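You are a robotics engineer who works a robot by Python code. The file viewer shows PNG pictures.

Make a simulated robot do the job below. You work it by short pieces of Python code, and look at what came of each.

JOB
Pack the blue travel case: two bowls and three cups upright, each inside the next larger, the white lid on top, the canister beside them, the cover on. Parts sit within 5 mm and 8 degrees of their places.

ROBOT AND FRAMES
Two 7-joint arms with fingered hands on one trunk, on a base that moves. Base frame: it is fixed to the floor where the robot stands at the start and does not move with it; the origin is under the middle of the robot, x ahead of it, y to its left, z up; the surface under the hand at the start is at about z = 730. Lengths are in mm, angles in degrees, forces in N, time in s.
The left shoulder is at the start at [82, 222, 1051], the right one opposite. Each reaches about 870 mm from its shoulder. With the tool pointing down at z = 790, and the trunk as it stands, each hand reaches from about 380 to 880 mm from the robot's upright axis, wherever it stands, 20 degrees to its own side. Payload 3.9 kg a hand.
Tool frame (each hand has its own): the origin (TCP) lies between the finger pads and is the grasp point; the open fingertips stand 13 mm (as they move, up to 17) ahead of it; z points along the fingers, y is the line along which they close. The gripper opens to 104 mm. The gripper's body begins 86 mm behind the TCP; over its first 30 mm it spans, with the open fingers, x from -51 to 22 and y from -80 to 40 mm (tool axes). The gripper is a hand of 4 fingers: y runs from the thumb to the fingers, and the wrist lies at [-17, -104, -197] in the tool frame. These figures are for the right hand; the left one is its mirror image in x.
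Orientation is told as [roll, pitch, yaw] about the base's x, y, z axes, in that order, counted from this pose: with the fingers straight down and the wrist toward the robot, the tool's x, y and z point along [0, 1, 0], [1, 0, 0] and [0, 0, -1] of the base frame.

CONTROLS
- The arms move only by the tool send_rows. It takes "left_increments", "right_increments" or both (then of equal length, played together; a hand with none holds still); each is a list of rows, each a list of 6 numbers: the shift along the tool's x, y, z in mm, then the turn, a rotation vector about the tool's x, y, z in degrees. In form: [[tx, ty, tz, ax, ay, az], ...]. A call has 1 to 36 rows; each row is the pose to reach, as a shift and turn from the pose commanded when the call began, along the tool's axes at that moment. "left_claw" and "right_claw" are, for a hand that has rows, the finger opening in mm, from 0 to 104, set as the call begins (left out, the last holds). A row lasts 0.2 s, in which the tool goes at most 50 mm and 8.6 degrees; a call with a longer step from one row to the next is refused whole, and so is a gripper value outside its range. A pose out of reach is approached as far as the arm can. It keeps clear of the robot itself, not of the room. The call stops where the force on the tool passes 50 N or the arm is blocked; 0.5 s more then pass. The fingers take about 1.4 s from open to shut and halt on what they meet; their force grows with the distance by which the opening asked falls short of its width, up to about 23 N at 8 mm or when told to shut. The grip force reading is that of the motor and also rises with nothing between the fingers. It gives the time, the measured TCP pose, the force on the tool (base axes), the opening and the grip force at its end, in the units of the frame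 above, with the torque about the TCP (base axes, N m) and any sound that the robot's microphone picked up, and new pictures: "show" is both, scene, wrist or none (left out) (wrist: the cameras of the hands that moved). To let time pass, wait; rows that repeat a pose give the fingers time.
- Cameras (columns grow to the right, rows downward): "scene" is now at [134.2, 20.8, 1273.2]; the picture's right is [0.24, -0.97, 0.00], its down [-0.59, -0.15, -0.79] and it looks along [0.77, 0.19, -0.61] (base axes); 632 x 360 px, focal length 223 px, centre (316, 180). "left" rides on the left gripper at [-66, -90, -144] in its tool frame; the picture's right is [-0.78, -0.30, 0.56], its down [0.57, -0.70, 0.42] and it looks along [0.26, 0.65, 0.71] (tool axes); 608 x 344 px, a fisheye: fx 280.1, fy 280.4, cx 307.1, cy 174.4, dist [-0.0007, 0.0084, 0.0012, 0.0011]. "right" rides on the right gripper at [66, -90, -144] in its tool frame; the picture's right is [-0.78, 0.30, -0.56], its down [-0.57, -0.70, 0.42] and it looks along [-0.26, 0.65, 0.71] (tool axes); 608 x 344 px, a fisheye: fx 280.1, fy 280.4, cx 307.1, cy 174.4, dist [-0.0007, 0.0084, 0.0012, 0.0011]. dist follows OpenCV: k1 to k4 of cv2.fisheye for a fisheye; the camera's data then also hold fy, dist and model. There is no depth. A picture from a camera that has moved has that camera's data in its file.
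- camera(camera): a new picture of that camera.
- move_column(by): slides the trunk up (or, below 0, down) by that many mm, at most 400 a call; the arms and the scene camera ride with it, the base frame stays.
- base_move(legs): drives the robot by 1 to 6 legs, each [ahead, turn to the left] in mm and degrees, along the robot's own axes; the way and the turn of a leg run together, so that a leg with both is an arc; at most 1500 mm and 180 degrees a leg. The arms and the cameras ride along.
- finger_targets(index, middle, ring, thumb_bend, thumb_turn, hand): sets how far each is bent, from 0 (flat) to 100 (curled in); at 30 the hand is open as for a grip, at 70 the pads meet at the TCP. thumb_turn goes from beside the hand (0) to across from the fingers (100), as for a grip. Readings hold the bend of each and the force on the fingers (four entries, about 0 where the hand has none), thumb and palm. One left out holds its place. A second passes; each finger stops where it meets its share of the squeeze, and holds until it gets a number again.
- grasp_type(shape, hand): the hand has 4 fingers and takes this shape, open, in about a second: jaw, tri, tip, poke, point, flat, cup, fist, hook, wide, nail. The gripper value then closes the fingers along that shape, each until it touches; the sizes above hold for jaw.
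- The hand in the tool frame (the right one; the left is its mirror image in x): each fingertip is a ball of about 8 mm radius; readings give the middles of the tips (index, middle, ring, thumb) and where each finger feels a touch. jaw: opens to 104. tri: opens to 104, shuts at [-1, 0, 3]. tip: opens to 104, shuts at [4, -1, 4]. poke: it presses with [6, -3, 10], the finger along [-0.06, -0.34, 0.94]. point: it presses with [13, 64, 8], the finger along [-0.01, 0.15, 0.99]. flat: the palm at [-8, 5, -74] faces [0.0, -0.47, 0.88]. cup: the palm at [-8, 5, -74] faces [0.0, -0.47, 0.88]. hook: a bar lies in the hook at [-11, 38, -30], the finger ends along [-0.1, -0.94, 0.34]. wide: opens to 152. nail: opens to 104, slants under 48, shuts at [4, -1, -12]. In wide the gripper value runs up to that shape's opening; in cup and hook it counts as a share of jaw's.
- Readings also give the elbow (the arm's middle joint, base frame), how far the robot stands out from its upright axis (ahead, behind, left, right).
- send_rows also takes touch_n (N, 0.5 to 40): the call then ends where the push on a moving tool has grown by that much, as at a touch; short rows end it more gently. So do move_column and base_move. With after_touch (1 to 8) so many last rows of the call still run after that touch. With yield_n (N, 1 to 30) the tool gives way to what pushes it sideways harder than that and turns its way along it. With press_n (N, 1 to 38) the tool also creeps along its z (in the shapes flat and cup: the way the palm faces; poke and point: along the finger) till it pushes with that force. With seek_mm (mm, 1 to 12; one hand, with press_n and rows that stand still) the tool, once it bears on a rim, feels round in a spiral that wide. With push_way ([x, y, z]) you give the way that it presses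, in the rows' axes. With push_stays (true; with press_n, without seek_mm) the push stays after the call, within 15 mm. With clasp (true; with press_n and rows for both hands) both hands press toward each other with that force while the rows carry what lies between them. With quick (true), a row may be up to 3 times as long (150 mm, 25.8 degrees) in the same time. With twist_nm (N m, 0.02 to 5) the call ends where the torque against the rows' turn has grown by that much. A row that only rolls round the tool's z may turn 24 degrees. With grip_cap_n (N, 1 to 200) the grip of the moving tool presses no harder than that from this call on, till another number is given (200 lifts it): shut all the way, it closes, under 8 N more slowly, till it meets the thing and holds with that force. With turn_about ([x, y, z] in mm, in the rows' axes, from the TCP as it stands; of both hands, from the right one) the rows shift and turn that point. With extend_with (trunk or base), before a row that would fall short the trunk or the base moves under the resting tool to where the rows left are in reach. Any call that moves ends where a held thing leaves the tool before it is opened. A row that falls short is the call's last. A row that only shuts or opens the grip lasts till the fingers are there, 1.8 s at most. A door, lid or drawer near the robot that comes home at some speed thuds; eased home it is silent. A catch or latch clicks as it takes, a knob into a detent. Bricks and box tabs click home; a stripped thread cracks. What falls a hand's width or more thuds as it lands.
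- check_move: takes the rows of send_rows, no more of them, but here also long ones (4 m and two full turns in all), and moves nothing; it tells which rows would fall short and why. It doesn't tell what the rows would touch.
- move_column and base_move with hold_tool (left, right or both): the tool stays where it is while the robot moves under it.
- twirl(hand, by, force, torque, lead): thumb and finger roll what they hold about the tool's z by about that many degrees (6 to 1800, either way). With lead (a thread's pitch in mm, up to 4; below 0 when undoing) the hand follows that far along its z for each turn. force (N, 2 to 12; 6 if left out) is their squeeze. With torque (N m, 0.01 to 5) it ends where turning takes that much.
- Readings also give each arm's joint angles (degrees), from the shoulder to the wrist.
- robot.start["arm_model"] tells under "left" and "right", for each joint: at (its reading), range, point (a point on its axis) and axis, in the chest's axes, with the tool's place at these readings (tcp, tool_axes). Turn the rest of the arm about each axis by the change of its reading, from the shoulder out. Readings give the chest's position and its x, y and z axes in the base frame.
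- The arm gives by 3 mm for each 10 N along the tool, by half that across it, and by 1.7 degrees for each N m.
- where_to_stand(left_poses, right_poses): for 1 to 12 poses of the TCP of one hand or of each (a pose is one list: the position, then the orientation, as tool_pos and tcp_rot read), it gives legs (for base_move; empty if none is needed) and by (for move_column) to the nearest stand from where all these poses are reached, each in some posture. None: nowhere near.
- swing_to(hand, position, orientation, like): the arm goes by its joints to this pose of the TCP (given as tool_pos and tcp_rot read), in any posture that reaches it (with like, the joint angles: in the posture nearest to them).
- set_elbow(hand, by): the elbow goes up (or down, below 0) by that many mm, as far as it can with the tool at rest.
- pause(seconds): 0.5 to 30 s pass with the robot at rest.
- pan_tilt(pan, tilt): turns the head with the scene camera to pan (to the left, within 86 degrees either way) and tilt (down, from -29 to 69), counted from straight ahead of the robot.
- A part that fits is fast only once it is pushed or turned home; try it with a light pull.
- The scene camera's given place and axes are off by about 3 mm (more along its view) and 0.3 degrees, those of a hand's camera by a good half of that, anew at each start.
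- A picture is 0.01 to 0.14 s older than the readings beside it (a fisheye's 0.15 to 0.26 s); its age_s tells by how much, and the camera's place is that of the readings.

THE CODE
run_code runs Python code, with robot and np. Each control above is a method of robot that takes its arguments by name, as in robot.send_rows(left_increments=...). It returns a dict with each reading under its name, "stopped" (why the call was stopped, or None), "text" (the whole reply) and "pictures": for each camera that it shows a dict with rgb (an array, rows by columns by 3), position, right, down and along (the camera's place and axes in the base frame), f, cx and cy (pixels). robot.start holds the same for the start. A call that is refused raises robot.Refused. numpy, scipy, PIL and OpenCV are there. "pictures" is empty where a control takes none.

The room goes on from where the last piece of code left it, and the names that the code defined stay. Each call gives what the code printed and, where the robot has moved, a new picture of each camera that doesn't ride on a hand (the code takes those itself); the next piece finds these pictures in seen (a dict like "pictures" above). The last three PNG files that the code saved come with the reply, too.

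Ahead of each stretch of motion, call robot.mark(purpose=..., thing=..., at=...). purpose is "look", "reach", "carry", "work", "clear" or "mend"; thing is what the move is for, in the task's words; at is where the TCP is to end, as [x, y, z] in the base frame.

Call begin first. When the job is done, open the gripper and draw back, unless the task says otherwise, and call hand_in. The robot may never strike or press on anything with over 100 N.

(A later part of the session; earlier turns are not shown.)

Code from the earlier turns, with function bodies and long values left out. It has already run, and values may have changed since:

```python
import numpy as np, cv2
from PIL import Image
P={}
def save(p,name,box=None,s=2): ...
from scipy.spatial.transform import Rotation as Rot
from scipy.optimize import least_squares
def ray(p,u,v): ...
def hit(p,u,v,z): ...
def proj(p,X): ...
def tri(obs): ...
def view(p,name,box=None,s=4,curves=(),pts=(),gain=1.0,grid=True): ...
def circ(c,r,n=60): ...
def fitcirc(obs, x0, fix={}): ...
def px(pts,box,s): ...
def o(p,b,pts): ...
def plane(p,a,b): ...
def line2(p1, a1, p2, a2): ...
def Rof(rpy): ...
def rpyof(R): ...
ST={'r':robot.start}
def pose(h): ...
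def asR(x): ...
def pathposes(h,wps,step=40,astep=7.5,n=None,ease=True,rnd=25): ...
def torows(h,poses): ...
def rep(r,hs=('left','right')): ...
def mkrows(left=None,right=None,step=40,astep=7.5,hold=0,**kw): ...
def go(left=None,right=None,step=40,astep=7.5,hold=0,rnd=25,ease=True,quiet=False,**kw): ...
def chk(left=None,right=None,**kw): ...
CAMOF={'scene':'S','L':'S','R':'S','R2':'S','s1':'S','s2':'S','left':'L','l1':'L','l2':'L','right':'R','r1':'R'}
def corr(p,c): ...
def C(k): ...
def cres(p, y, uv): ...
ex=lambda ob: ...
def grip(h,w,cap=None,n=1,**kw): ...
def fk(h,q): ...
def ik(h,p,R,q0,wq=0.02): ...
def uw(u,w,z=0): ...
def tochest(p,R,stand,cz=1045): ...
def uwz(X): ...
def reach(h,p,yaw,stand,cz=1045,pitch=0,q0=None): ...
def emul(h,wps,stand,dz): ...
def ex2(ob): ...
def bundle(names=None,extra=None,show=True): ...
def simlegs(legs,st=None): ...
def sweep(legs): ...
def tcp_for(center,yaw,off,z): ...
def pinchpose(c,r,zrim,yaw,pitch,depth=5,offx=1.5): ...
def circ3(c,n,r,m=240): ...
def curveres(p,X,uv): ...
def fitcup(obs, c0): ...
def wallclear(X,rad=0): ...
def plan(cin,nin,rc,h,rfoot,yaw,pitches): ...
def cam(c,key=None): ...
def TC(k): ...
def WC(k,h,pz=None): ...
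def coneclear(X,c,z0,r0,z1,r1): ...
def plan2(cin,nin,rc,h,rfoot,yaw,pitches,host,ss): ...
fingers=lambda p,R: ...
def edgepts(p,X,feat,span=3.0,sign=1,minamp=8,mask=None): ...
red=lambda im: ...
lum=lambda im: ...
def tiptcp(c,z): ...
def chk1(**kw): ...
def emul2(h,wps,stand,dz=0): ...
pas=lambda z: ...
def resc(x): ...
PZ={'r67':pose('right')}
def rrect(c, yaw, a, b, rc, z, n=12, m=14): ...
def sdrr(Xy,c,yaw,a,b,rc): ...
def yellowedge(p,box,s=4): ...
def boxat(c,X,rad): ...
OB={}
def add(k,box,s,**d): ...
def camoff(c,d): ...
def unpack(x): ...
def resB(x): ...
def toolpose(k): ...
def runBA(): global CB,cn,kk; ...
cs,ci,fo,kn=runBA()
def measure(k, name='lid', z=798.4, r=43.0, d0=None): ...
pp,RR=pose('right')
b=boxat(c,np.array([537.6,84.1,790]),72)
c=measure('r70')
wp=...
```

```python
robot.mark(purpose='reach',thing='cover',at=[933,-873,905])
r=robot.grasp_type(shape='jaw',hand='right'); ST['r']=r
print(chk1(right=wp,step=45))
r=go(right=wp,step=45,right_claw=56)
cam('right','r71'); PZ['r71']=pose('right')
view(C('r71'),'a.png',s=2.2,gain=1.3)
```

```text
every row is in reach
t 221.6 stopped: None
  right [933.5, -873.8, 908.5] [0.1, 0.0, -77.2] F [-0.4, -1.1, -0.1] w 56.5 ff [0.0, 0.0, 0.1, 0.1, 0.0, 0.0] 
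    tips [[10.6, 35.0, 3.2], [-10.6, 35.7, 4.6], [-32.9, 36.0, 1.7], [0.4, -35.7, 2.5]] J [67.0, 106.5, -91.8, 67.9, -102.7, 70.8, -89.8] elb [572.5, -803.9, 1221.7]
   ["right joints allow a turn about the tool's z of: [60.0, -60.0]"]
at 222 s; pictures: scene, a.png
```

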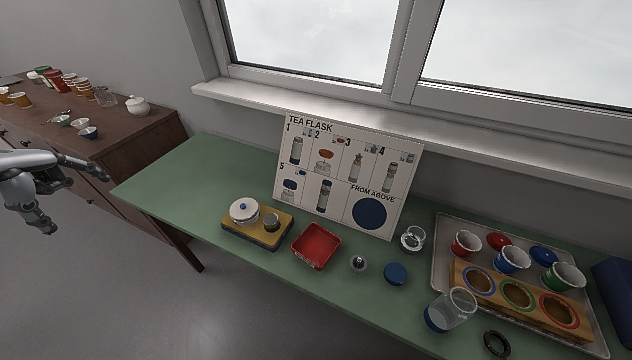

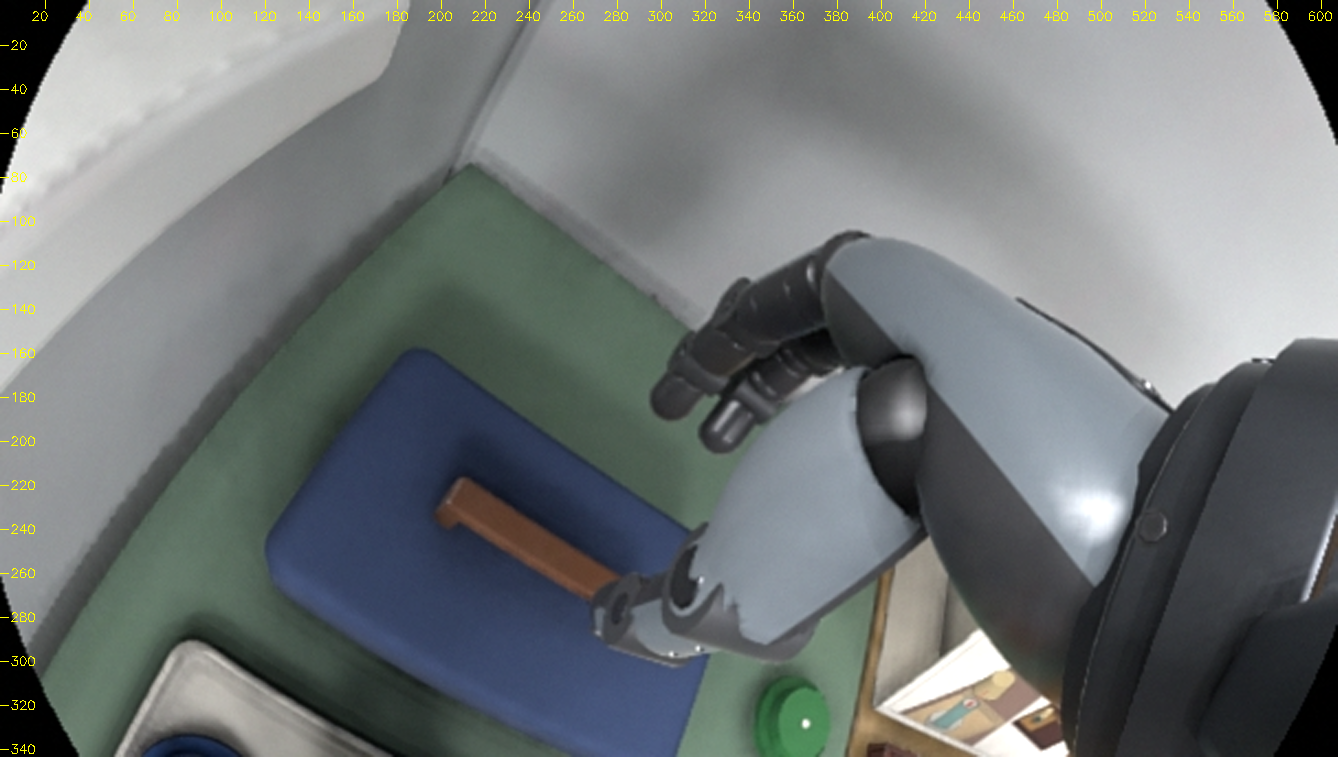

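```python
view(C('r71'),'a.png',box=(110,145,340,344),s=5,gain=1.6)
good=[]
for k in P:
    if k not in CAMOF: continue
    c=C(k); X=np.array([933,-873,805.]); uv=proj(c,X)[0]; d=np.linalg.norm(np.array(c['position'])-X); H,Wd=c['rgb'].shape[:2]
    if 0<uv[0]<Wd and 0<uv[1]<H and (X-c['position'])@c['along']>0 and d<1200: good.append((k,uv,d,c))
print([(g[0],int(g[2])) for g in good])
tiles=[]
for k,uv,d,c in good[-20:]:
    R_=int(c['f']*190/d); im=np.pad(P[k]['rgb'],((300,300),(300,300),(0,0)))
    u,v=int(uv[0])+300,int(uv[1])+300
    t_=cv2.resize(np.ascontiguousarray(im[v-R_:v+R_,u-R_:u+R_]),(270,270),interpolation=cv2.INTER_CUBIC)
    t_=np.clip(t_*1.4,0,255).astype(np.uint8)
    cv2.putText(t_,k,(3,18),0,0.6,(255,255,0),2); tiles.append(t_)
while len(tiles)%5: tiles.append(np.zeros((270,270,3),np.uint8))
Image.fromarray(np.vstack([np.hstack(tiles[i:i+5]) for i in range(0,len(tiles),5)])).save('b.png')
```

```text
[('right', 927), ('r1', 750), ('s9', 821), ('r9', 483), ('r12', 396), ('r58', 331), ('r63', 1049), ('r64', 1048), ('r65', 1047), ('r66', 1045), ('r67', 1054), ('r71', 271)]
at 222 s; pictures: a.png, b.png
```

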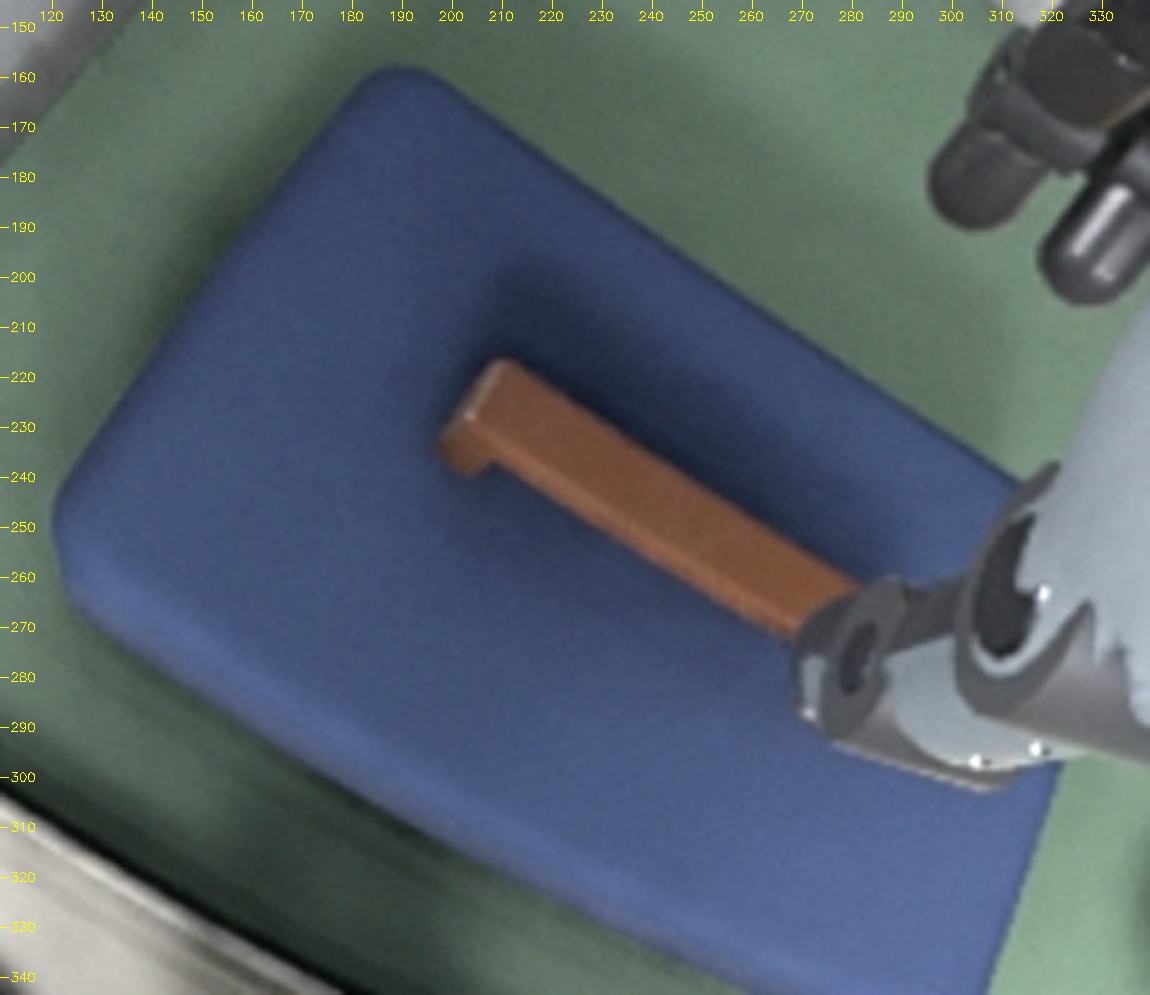

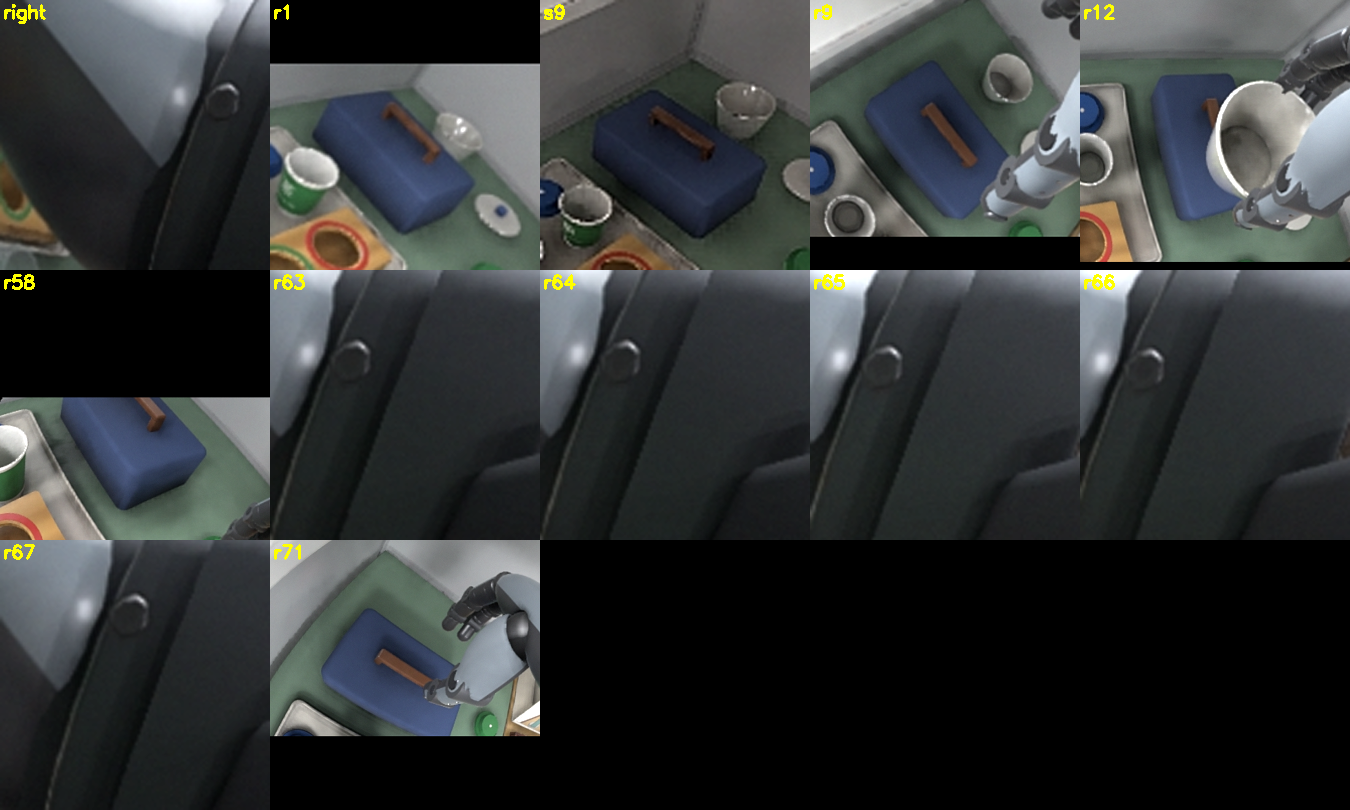

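```python
from scipy.spatial import ConvexHull
def coverpts(A,B,rc,H,rf):
    out=[]
    lv=[(0,0)]+[(rf*(1-np.cos(t)),H-rf+rf*np.sin(t)) for t in np.radians([0,18,36,54,72,90])]
    for ins,z in lv:
        out.append(rrect((0,0),0,B-ins,A-ins,max(rc-ins,0.5),z,n=7))
    return np.vstack(out)
def place(pts,x,y,z,yaw,tilt=(0,0)):
    return pts@Rot.from_euler('xyz',[tilt[0],tilt[1],yaw],degrees=True).as_matrix().T+np.array([x,y,z])
def undist(c,uv):
    d=np.array([ray(c,u,v) for u,v in uv]); return d/np.linalg.norm(d,axis=1)[:,None]
def silres(c,dirs,pts):
    # signed distance (mm at the object's range) of rays from the convex outline
    o=np.array(c['position']); ax=pts.mean(0)-o; D=np.linalg.norm(ax); ax/=D
    e1=np.cross(ax,[0.3,0.5,0.1]); e1/=np.linalg.norm(e1); e2=np.cross(ax,e1)
    Q=pts-o; q=np.c_[Q@e1,Q@e2]/(Q@ax)[:,None]; g=np.c_[dirs@e1,dirs@e2]/(dirs@ax)[:,None]
    eq=ConvexHull(q).equations
    return (g@eq[:,:2].T+eq[:,2]).max(1)*D
def blueedge(p,seed,s=4,sub=8):
    im=cv2.GaussianBlur(cv2.resize(np.ascontiguousarray(p['rgb']),None,fx=s,fy=s,interpolation=cv2.INTER_CUBIC).astype(np.float32),(0,0),1.5)
    m=((im[...,2]-im[...,1])/(im.sum(2)+20)>0.035).astype(np.uint8)
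    m=cv2.morphologyEx(m,cv2.MORPH_OPEN,np.ones((7,7)))
    n,lab=cv2.connectedComponents(m); l=lab[int(seed[1]*s),int(seed[0]*s)]
    cs_,_=cv2.findContours((lab==l).astype(np.uint8),cv2.RETR_EXTERNAL,cv2.CHAIN_APPROX_NONE)
    e=px(max(cs_,key=cv2.contourArea)[::sub,0,:],(0,0),s); H,Wd=p['rgb'].shape[:2]
    return e[(e[:,0]>2)&(e[:,1]>2)&(e[:,0]<Wd-3)&(e[:,1]<H-3)]
ck=['r71','r9','r58','r12','r1']; CC={k:C(k) for k in ck}
sd={'r71':[960,-830,805],'r9':[960,-830,805],'r58':[860,-880,805],'r12':[930,-825,805],'r1':[860,-860,805]}
EE={k:blueedge(P[k],proj(CC[k],sd[k])[0]) for k in ck}
def resC(x):
    pts=place(coverpts(*x[3:8]),x[0],x[1],731,x[2]); out=[]
    for i,k in enumerate(ck):
        c=dict(CC[k]); c['position']=np.array(c['position'])+x[8+3*i:11+3*i]
        out+=list(silres(c,DD[k],pts)*(1 if k!='r1' else 0.5))+list(x[8+3*i:11+3*i]/1.5*0.6)
    return np.array(out)
DD={k:undist(CC[k],EE[k]) for k in ck}
x=np.r_[933,-873,-77,103,63,14,72,10,np.zeros(15)]
for fs in (3,0.8):
    s_=least_squares(resC,x,loss='cauchy',f_scale=fs,diff_step=None,x_scale=1.0); x=s_.x
print(x[:8],x[8:].reshape(-1,3),np.median(np.abs(s_.fun))); CV=x.copy()
pts=place(coverpts(*x[3:8]),x[0],x[1],731,x[2])
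view(CC['r71'],'a.png',box=(110,145,340,344),s=5,gain=1.6,curves=[pts])
view(CC['r58'],'b.png',box=boxat(CC['r58'],np.array([900,-873,770.]),140),s=5,gain=1.6,curves=[pts])
view(CC['r9'],'c.png',box=boxat(CC['r9'],np.array([933,-873,780.]),150),s=5.5,gain=1.6,curves=[pts])
print(boxat(CC['r58'],np.array([900,-873,770.]),140),boxat(CC['r9'],np.array([933,-873,780.]),150))
```

```text
[ 821.2 -726.8  -79.5    4.8    1.9   -0.9    6.7    2. ] [[-152.8   46.5 -304.2]
 [-108.4  -17.6 -501.8]
 [ 120.8    7.5 -230.4]
 [   0.1    2.7 -399.5]
 [ 259.3 -331.7 -408.8]] 0.3750954600407893
(77, 0, 315, 170) (138, 181, 302, 344)
at 222 s; pictures: a.png, b.png, c.png
```

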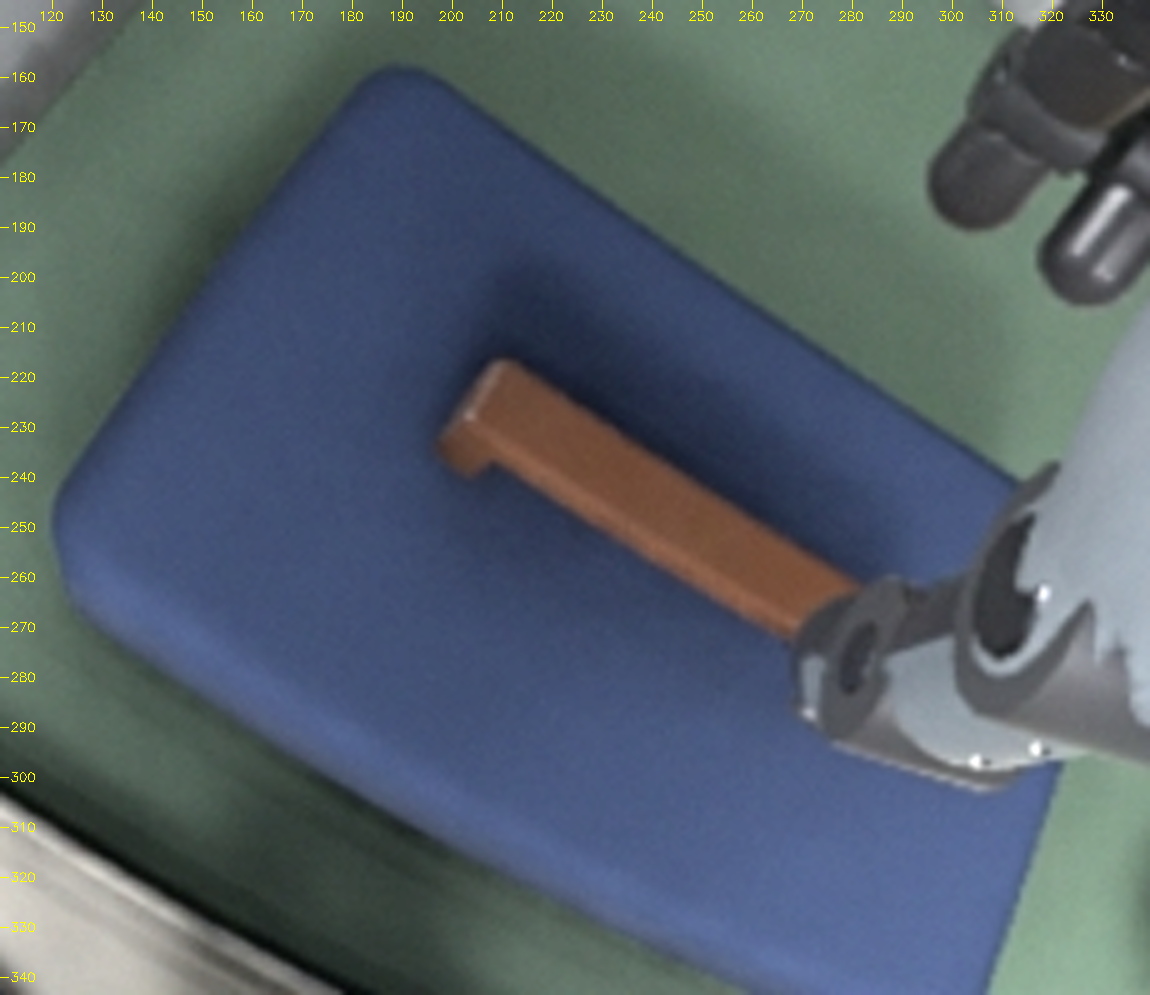

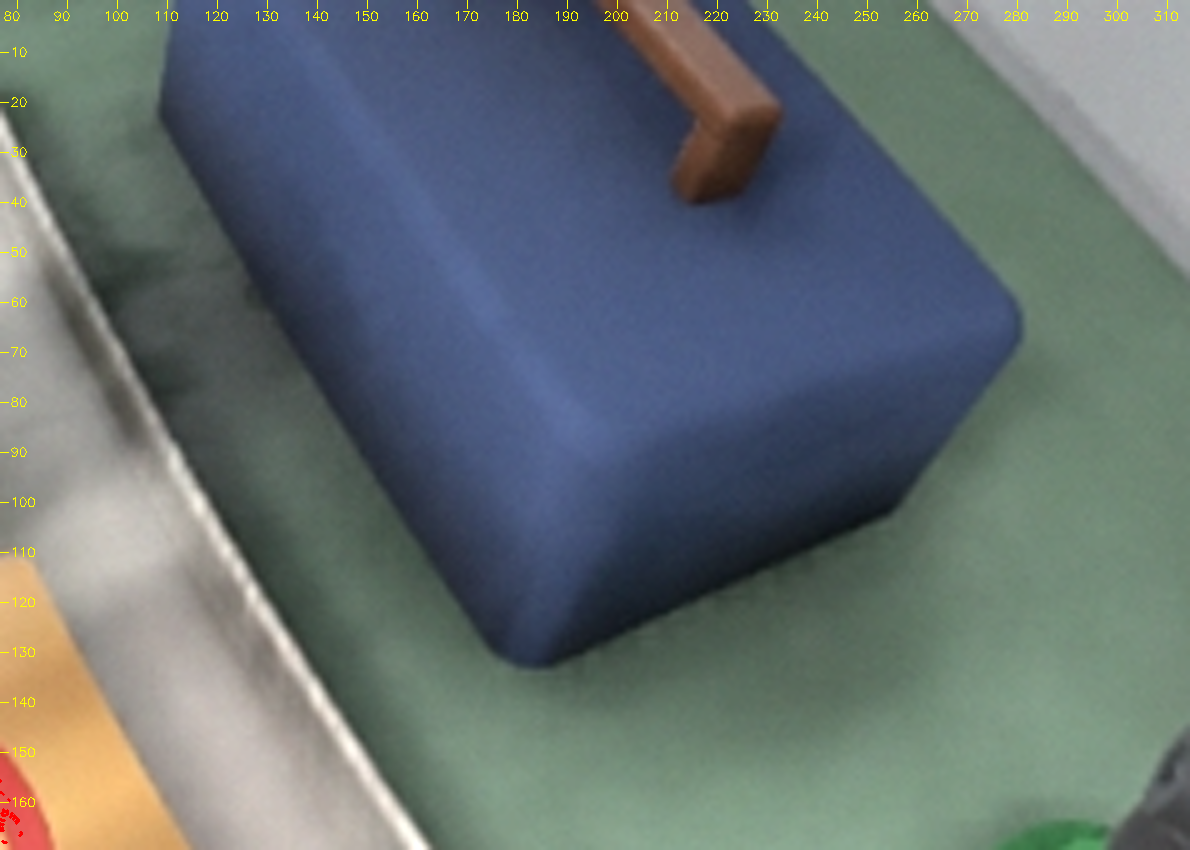

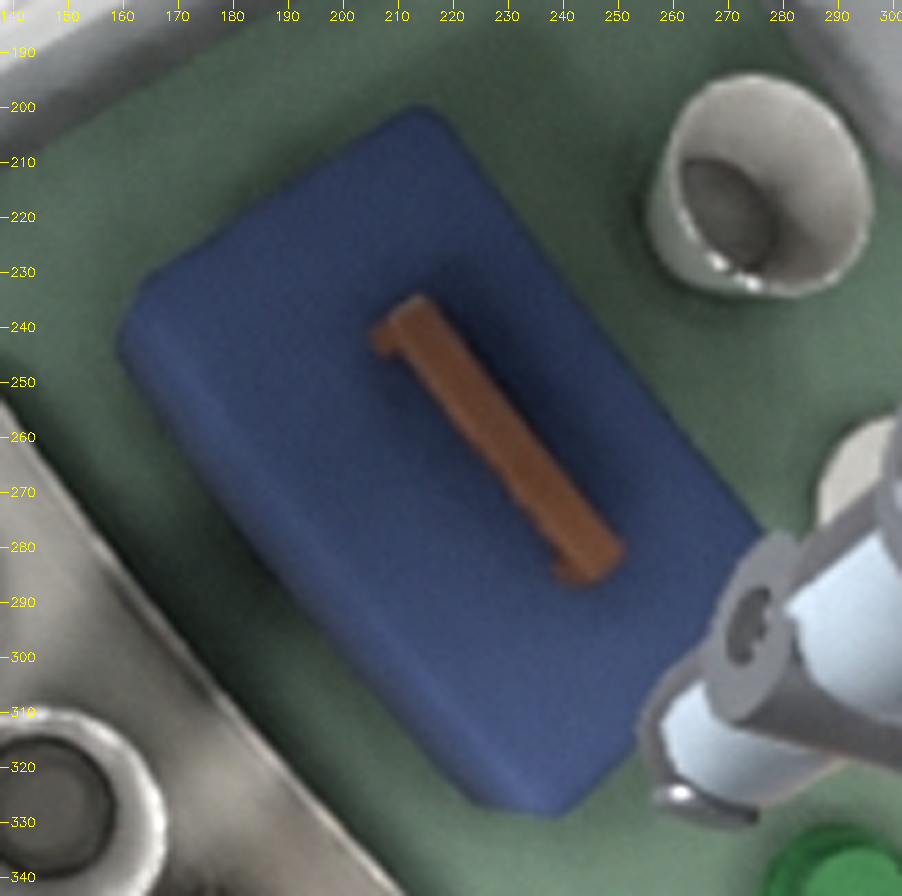

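```python
ck=['r71','r58','r9']
EE={'r71':px([(400,66),(440,80),(560,165),(700,263),(850,367),(1000,472),(360,85),(280,188),(200,292),(120,405),(62,490),(52,530),(72,600),(110,640),(250,735),(400,825),(560,908),(720,982),(1055,775),(1020,890),(992,980)],(110,145),5),
 'r58':px([(168,20),(160,100),(175,145),(250,272),(330,395),(410,525),(480,635),(510,662),(545,667),(620,637),(750,580),(885,517),(950,437),(1015,350),(1022,320),(1005,285),(900,165),(800,55)],(77,0),5),
 'r9':px([(420,105),(450,125),(550,255),(650,385),(750,515),(390,118),(280,190),(165,265),(135,300),(118,345),(140,392),(220,505),(320,635),(420,750),(475,802),(545,817),(580,800),(630,752)],(138,181),5.5)}
DD={k:undist(CC[k],EE[k]) for k in ck}
# handle top corners in the cover frame: (sx across, sy along)
HC={'r71':[((1,1),(505,360)),((-1,1),(470,418))],'r58':[((1,-1),(780,103)),((-1,-1),(730,120))],'r9':[((1,1),(420,294)),((-1,1),(390,317)),((1,-1),(625,548)),((-1,-1),(590,578))]}
HB={'r71':((110,145),5),'r58':((77,0),5),'r9':((138,181),5.5)}
def resC(x):
    pts=place(coverpts(*x[3:8]),x[0],x[1],731,x[2]); out=[]
    for i,k in enumerate(ck):
        c=dict(CC[k]); c['position']=np.array(c['position'])+x[11+3*i:14+3*i]
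        out+=list(silres(c,DD[k],pts)/0.6)+list(x[11+3*i:14+3*i]/1.5)
        for (sx,sy),uv in HC[k]:
            X=place(np.array([[sx*x[8],sy*x[9],x[10]]]),x[0],x[1],731,x[2])
            out+=list((proj(c,X)[0]-px([uv],*HB[k])[0])/0.8)
    return np.array(out)
x=np.r_[933,-873,-77,103,63,14,72,10,7,47,93,np.zeros(9)]
s_=least_squares(resC,x); x=s_.x
print(x[:11],x[11:].reshape(-1,3),np.sqrt(np.mean(s_.fun**2))); CV=x.copy()
pts=place(coverpts(*x[3:8]),x[0],x[1],731,x[2])
hp=place(rrect((0,0),0,x[8],x[9],1,x[10]),x[0],x[1],731,x[2])
view(CC['r71'],'a.png',box=(110,145,340,344),s=5,gain=1.6,curves=[pts,hp])
view(CC['r58'],'b.png',box=(77,0,315,170),s=5,gain=1.6,curves=[pts,hp])
```

```text
[ 931.7 -874.4  -77.8  103.2   63.5   12.9   69.4    9.6    6.6   48.4   91.9] [[ 0.8  0.4 -0.6]
 [-1.2 -0.6 -1.4]
 [ 0.4  0.3  0.2]] 0.7707285538739734
at 222 s; pictures: a.png, b.png
```

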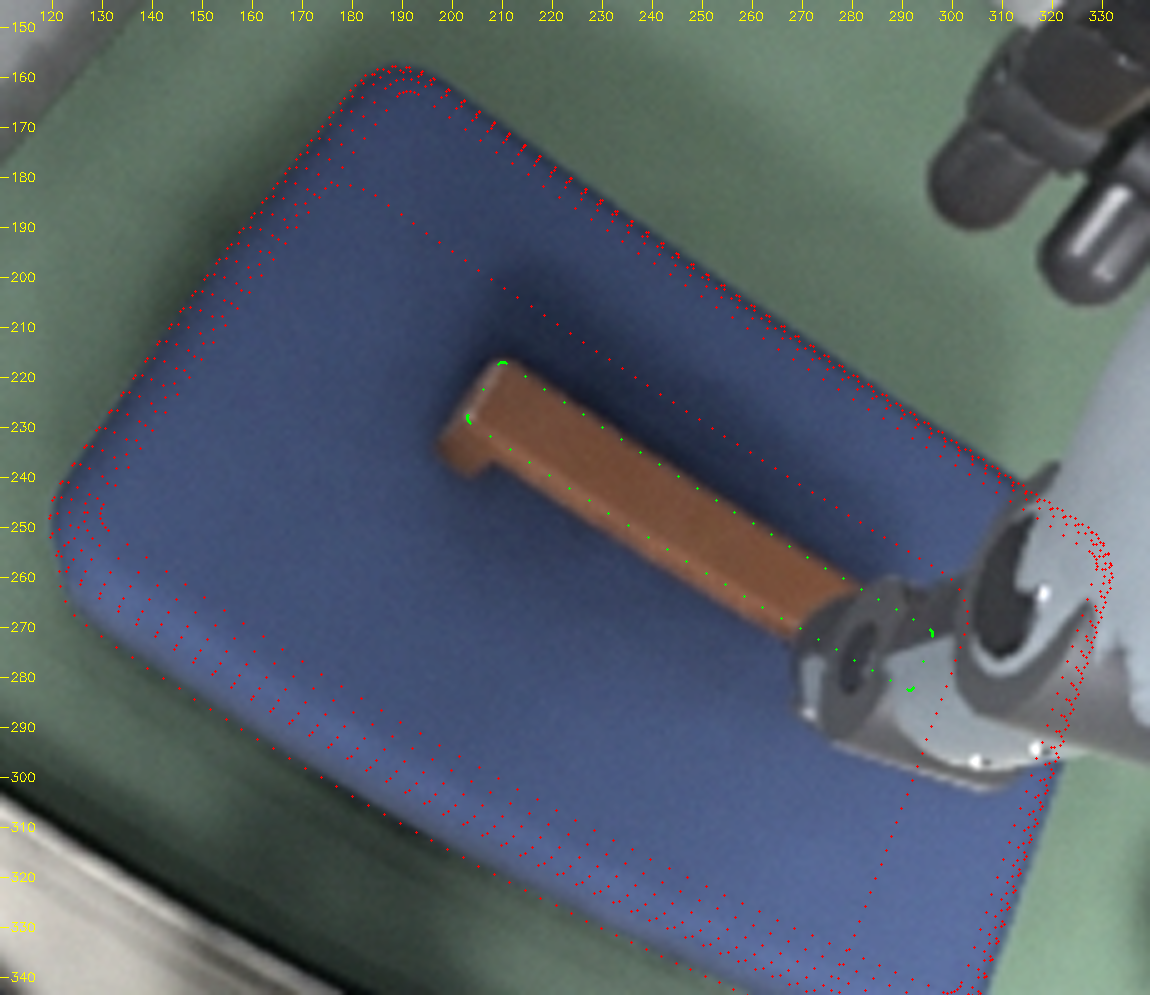

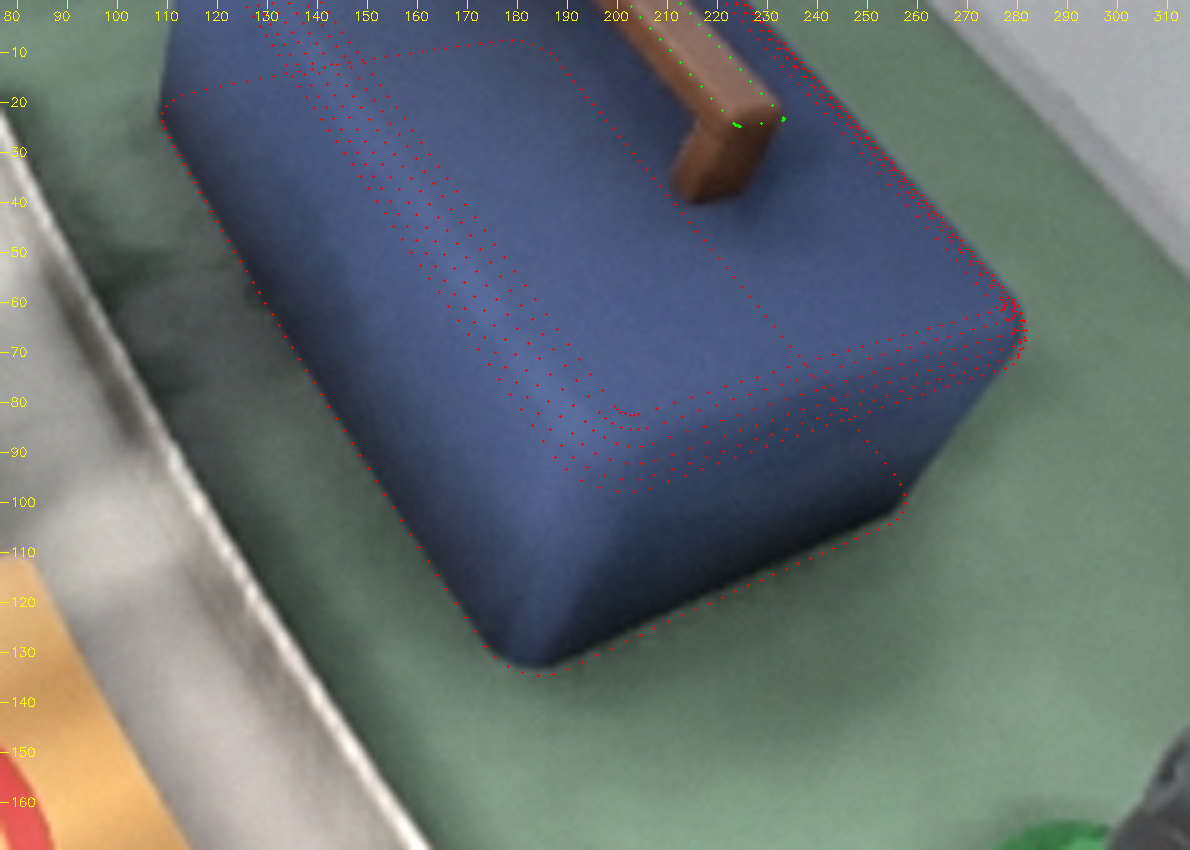

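```python
pt=toolpose('r71')[0]+CV[11:14]; pp,RR=pose('right'); print(pt,pp)
Rk=Rof([0,0,-77.8]); tgt=np.array([931.7,-874.4,821.5])-Rk@np.array([-1,0,0])
off=pp-pt
robot.mark(purpose='reach',thing='cover',at=[float(v) for v in tgt])
r=go(right=[(tgt+off+[0,0,25],[0,0,-77.8]),(tgt+off,[0,0,-77.8])],step=22,right_claw=38)
cam('right','r72'); print(pose('right')[0],toolpose('r72'))
view(C('r72'),'a.png',box=(130,90,400,344),s=4,gain=1.6,curves=[pts,hp])
```

```text
[ 933.4 -873.4  907.2] [ 933.5 -873.8  908.5]
t 223.0 stopped: None
  right [932.6, -873.7, 822.9] [-0.1, -0.1, -77.6] F [0.3, -0.1, 0.5] w 38.6 ff [0.1, 0.0, 0.0, 0.1, 0.1, 0.0] 
    tips [[9.7, 27.3, 3.7], [-10.9, 26.6, 4.1], [-31.8, 26.9, 1.4], [-0.6, -28.3, 2.6]] J [59.0, 98.7, -95.0, 63.4, -100.7, 61.7, -83.7] elb [600.8, -787.0, 1189.9]
   ["right joints allow a turn about the tool's z of: [50.0, -50.0]"]
[ 932.6 -873.7  822.9] (array([ 933.4, -874.8,  821.4]), array([ -0. ,  -0.2, -77.5]))
at 223 s; pictures: scene, a.png
```

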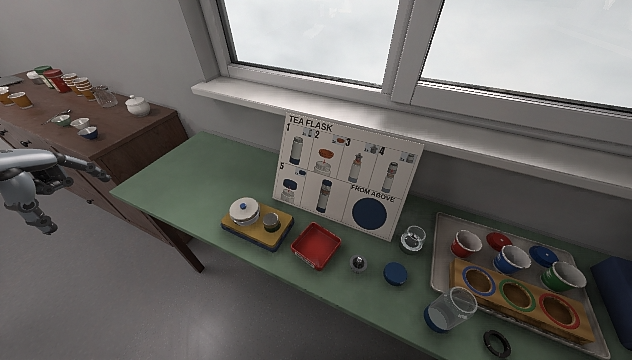

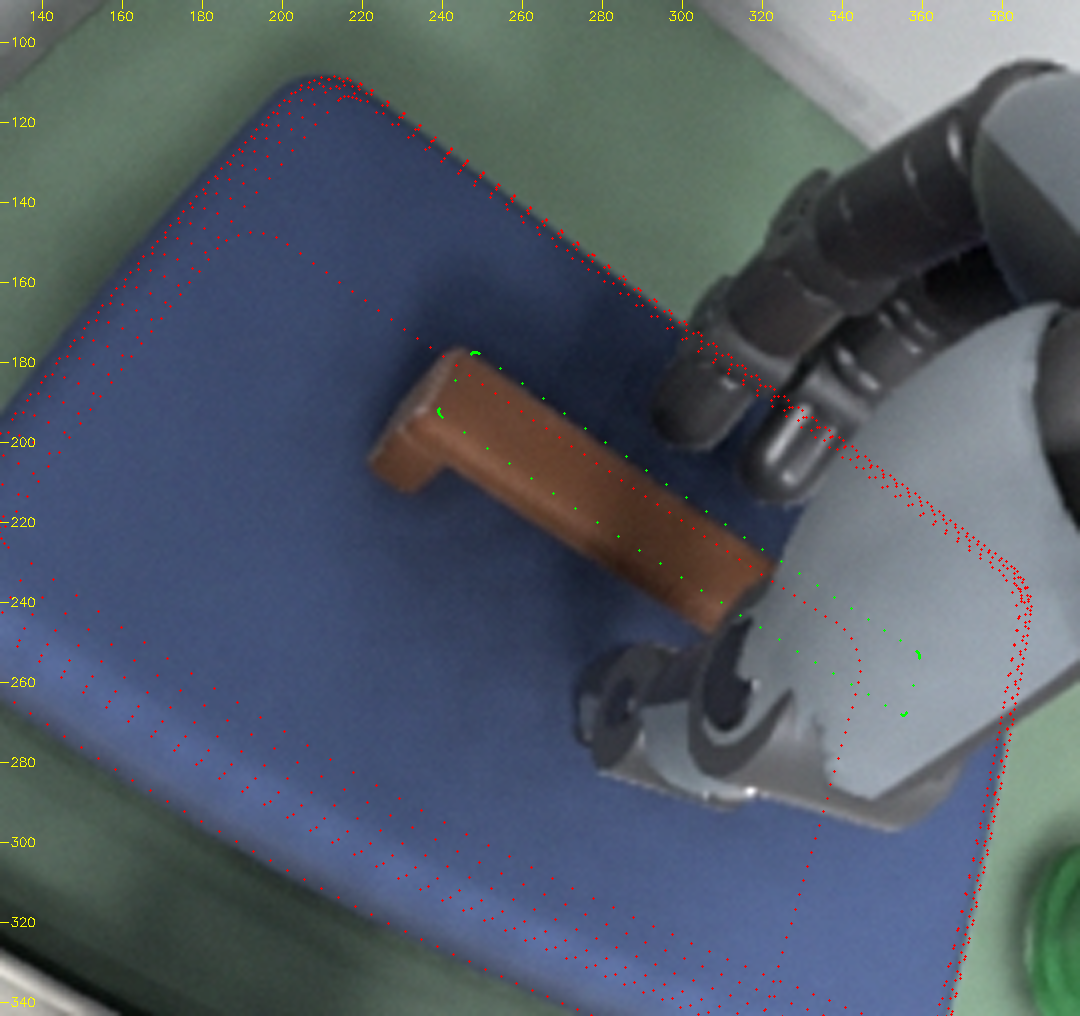

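```python
CC['r72']=C('r72'); ck=['r71','r58','r9','r72']
EE['r72']=px([(322,73),(365,88),(480,167),(600,256),(675,312),(285,88),(200,183),(100,298),(10,408),(10,702),(120,775),(260,858),(420,940),(560,1005),(1003,740),(980,860),(955,990)],(130,90),4)
DD['r72']=undist(CC['r72'],EE['r72'])
HC['r72']=[((1,1),(459,349)),((-1,1),(422,412))]; HB['r72']=((130,90),4)
x=np.r_[CV,0,0,0]; s_=least_squares(resC,x); x=s_.x
print(x[:11],x[11:].reshape(-1,3),np.sqrt(np.mean(s_.fun**2))); CV=x.copy()
pt=toolpose('r72')[0]+CV[20:23]; pp,RR=pose('right')
print('tcp',pt,'handle top centre in tool',RR.T@(np.array([CV[0],CV[1],731+CV[10]])-pt))
t=TC('r72')
for nm,uv in (('bar lower edge',(445,466)),('bar lower edge',(700,628)),('post foot',(408,492))):
    u,v=px([uv],(130,90),4)[0]; d=ray(t,u,v); o=t['position']
    hc=RR.T@(np.array([CV[0],CV[1],731+CV[10]])-pt)
    print(nm,o+d*(hc[1]-CV[8]-0.5-o[1])/d[1])
```

```text
[ 932.  -874.2  -77.7  103.1   63.5   12.8   69.7    9.7    6.6   48.6   91.3] [[ 1.1  0.6 -0.5]
 [-0.9 -0.4 -1.3]
 [ 0.7  0.5  0.3]
 [-0.9 -0.6 -0. ]] 0.7616083181141374
tcp [ 932.5 -875.3  821.4] handle top centre in tool [-0.2 -1.2 -1. ]
bar lower edge [40.1 -8.3  8.3]
bar lower edge [-10.4  -8.3   7.6]
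post foot [41.  -8.3 23. ]
at 223 s; pictures: none, as the robot has not moved
```

```python
r=robot.send_rows(right_increments=[[0,-0.8,0.7,0,0,0]]*5,right_claw=0,grip_cap_n=22); ST['r']=r; rep(r,['right'])
pp,RR=pose('right')
robot.mark(purpose='carry',thing='cover',at=[545.5,44.5,845])
if r['right_width']>6 and r['right_finger forces'][4]>8:
    r=go(right=[(pp+[0,0,45],None)],step=15)
cam('right','r73'); print(pose('right')[0],toolpose('r73'),ST['r']['right_ft_torque'])
view(C('r73'),'a.png',box=(100,90,400,344),s=4,gain=1.6)
```

```text
t 224.5 stopped: None
  right [932.1, -873.4, 822.8] [-0.1, -0.1, -77.6] F [0.1, 0.5, 0.6] w 9.4 ff [2.6, 1.0, 0.0, 0.0, 3.8, 0.1] 
    tips [[7.5, 9.9, 4.9], [-10.4, 10.9, 3.8], [-30.3, 12.9, -1.0], [-0.8, -18.7, 3.0]] J [59.0, 98.8, -94.9, 63.6, -100.8, 61.7, -83.5] elb [599.1, -792.1, 1192.7]
   ['left_mean force: [0.22, 0.05, -0.1]', 'right_mean force: [0.05, -0.19, 0.18]', 'right_touch: [[8.5, 3.9, 5.0], [-10.3, 3.7, 3.5], -, [-0.2, -12.3, 2.9]]', "right joints allow a turn about the tool's z of: [50.0, -50.0]"]
[ 932.1 -873.4  822.8] (array([ 932.4, -874.6,  821.6]), array([  0. ,  -0.1, -77.7])) [-0.01, 0.04, -0.03]
at 224 s; pictures: scene, a.png
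```

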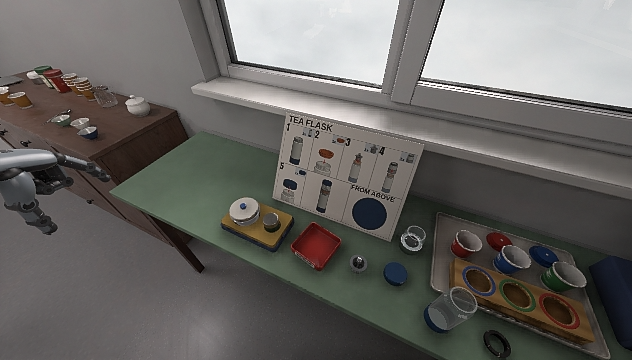

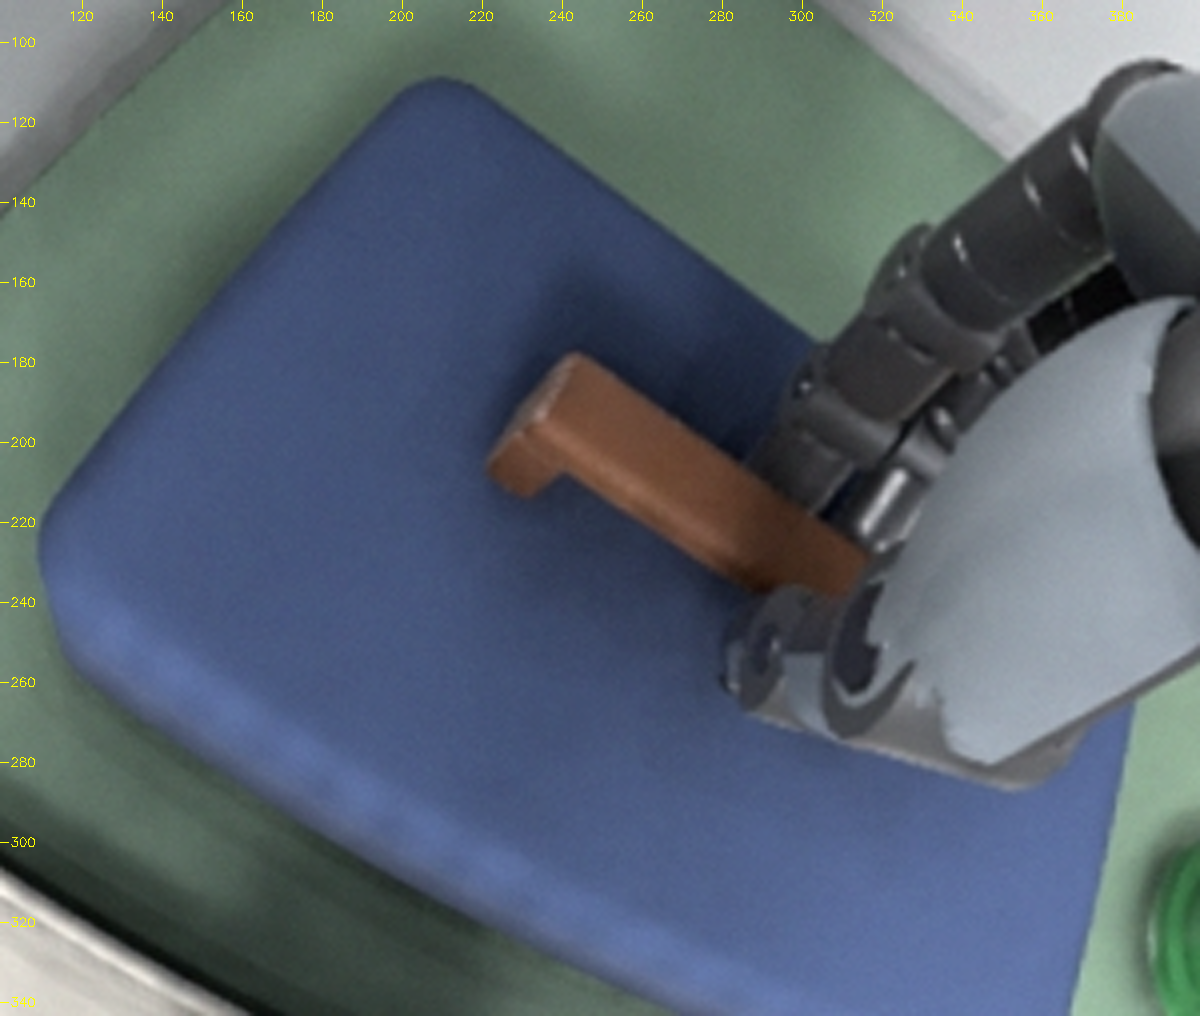

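```python
r=grip('right',0,cap=22,n=2)
pp,RR=pose('right')
if r['right_width']>5 and r['right_finger forces'][4]>8:
    r=go(right=[(pp+[0,0,45],None)],step=15)
cam('right','r73'); print(pose('right')[0],toolpose('r73'),ST['r']['right_ft_torque'])
view(C('r73'),'a.png',box=(100,90,400,344),s=4,gain=1.6)
```

```text
t 225.0 stopped: None
  right [932.0, -874.2, 823.0] [-0.1, -0.2, -77.5] F [-0.4, 1.0, -0.2] w 9.7 ff [11.8, 6.8, 2.0, 0.0, 20.7, 0.1] 
    tips [[8.2, 10.7, 4.6], [-10.4, 10.9, 3.8], [-29.4, 12.0, -0.6], [-0.6, -15.1, 2.7]] J [58.9, 98.7, -95.0, 63.6, -100.9, 61.6, -83.4] elb [598.6, -790.0, 1191.6]
   ['left_mean force: [0.09, 0.13, -0.4]', 'right_mean force: [-0.34, -0.01, 0.29]', 'right_touch: [[7.8, 5.6, 4.6], [-11.5, 5.7, 3.4], [-30.2, 5.6, 0.1], [-0.5, -9.3, 1.4]]', "right joints allow a turn about the tool's z of: [50.0, -50.0]"]
   grip 22.0 bend [68.0, 67.0, 67.0, 64.0, 100.0]
t 226.5 stopped: None
  right [932.1, -874.1, 867.7] [-0.1, -0.1, -77.6] F [-0.2, -0.9, -1.8] w 9.7 ff [12.4, 6.4, 1.6, 0.0, 20.6, 0.1] 
    tips [[8.2, 10.7, 4.6], [-10.4, 10.9, 3.8], [-29.4, 12.0, -0.6], [-0.6, -15.1, 2.7]] J [62.0, 103.3, -92.2, 66.6, -102.0, 66.5, -86.3] elb [585.7, -797.7, 1208.5]
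   ['right_touch: [[7.6, 5.9, 4.1], [-10.9, 6.4, 3.8], [-30.4, 5.7, -0.2], [-1.2, -9.6, 2.0]]', "right joints allow a turn about the tool's z of: [50.0, -50.0]"]
[ 932.1 -874.1  867.7] (array([ 932.9, -874.7,  866.8]), array([  0.1,  -0.2, -77.6])) [-0.03, -0.02, 0.01]
at 226 s; pictures: scene, a.png
```

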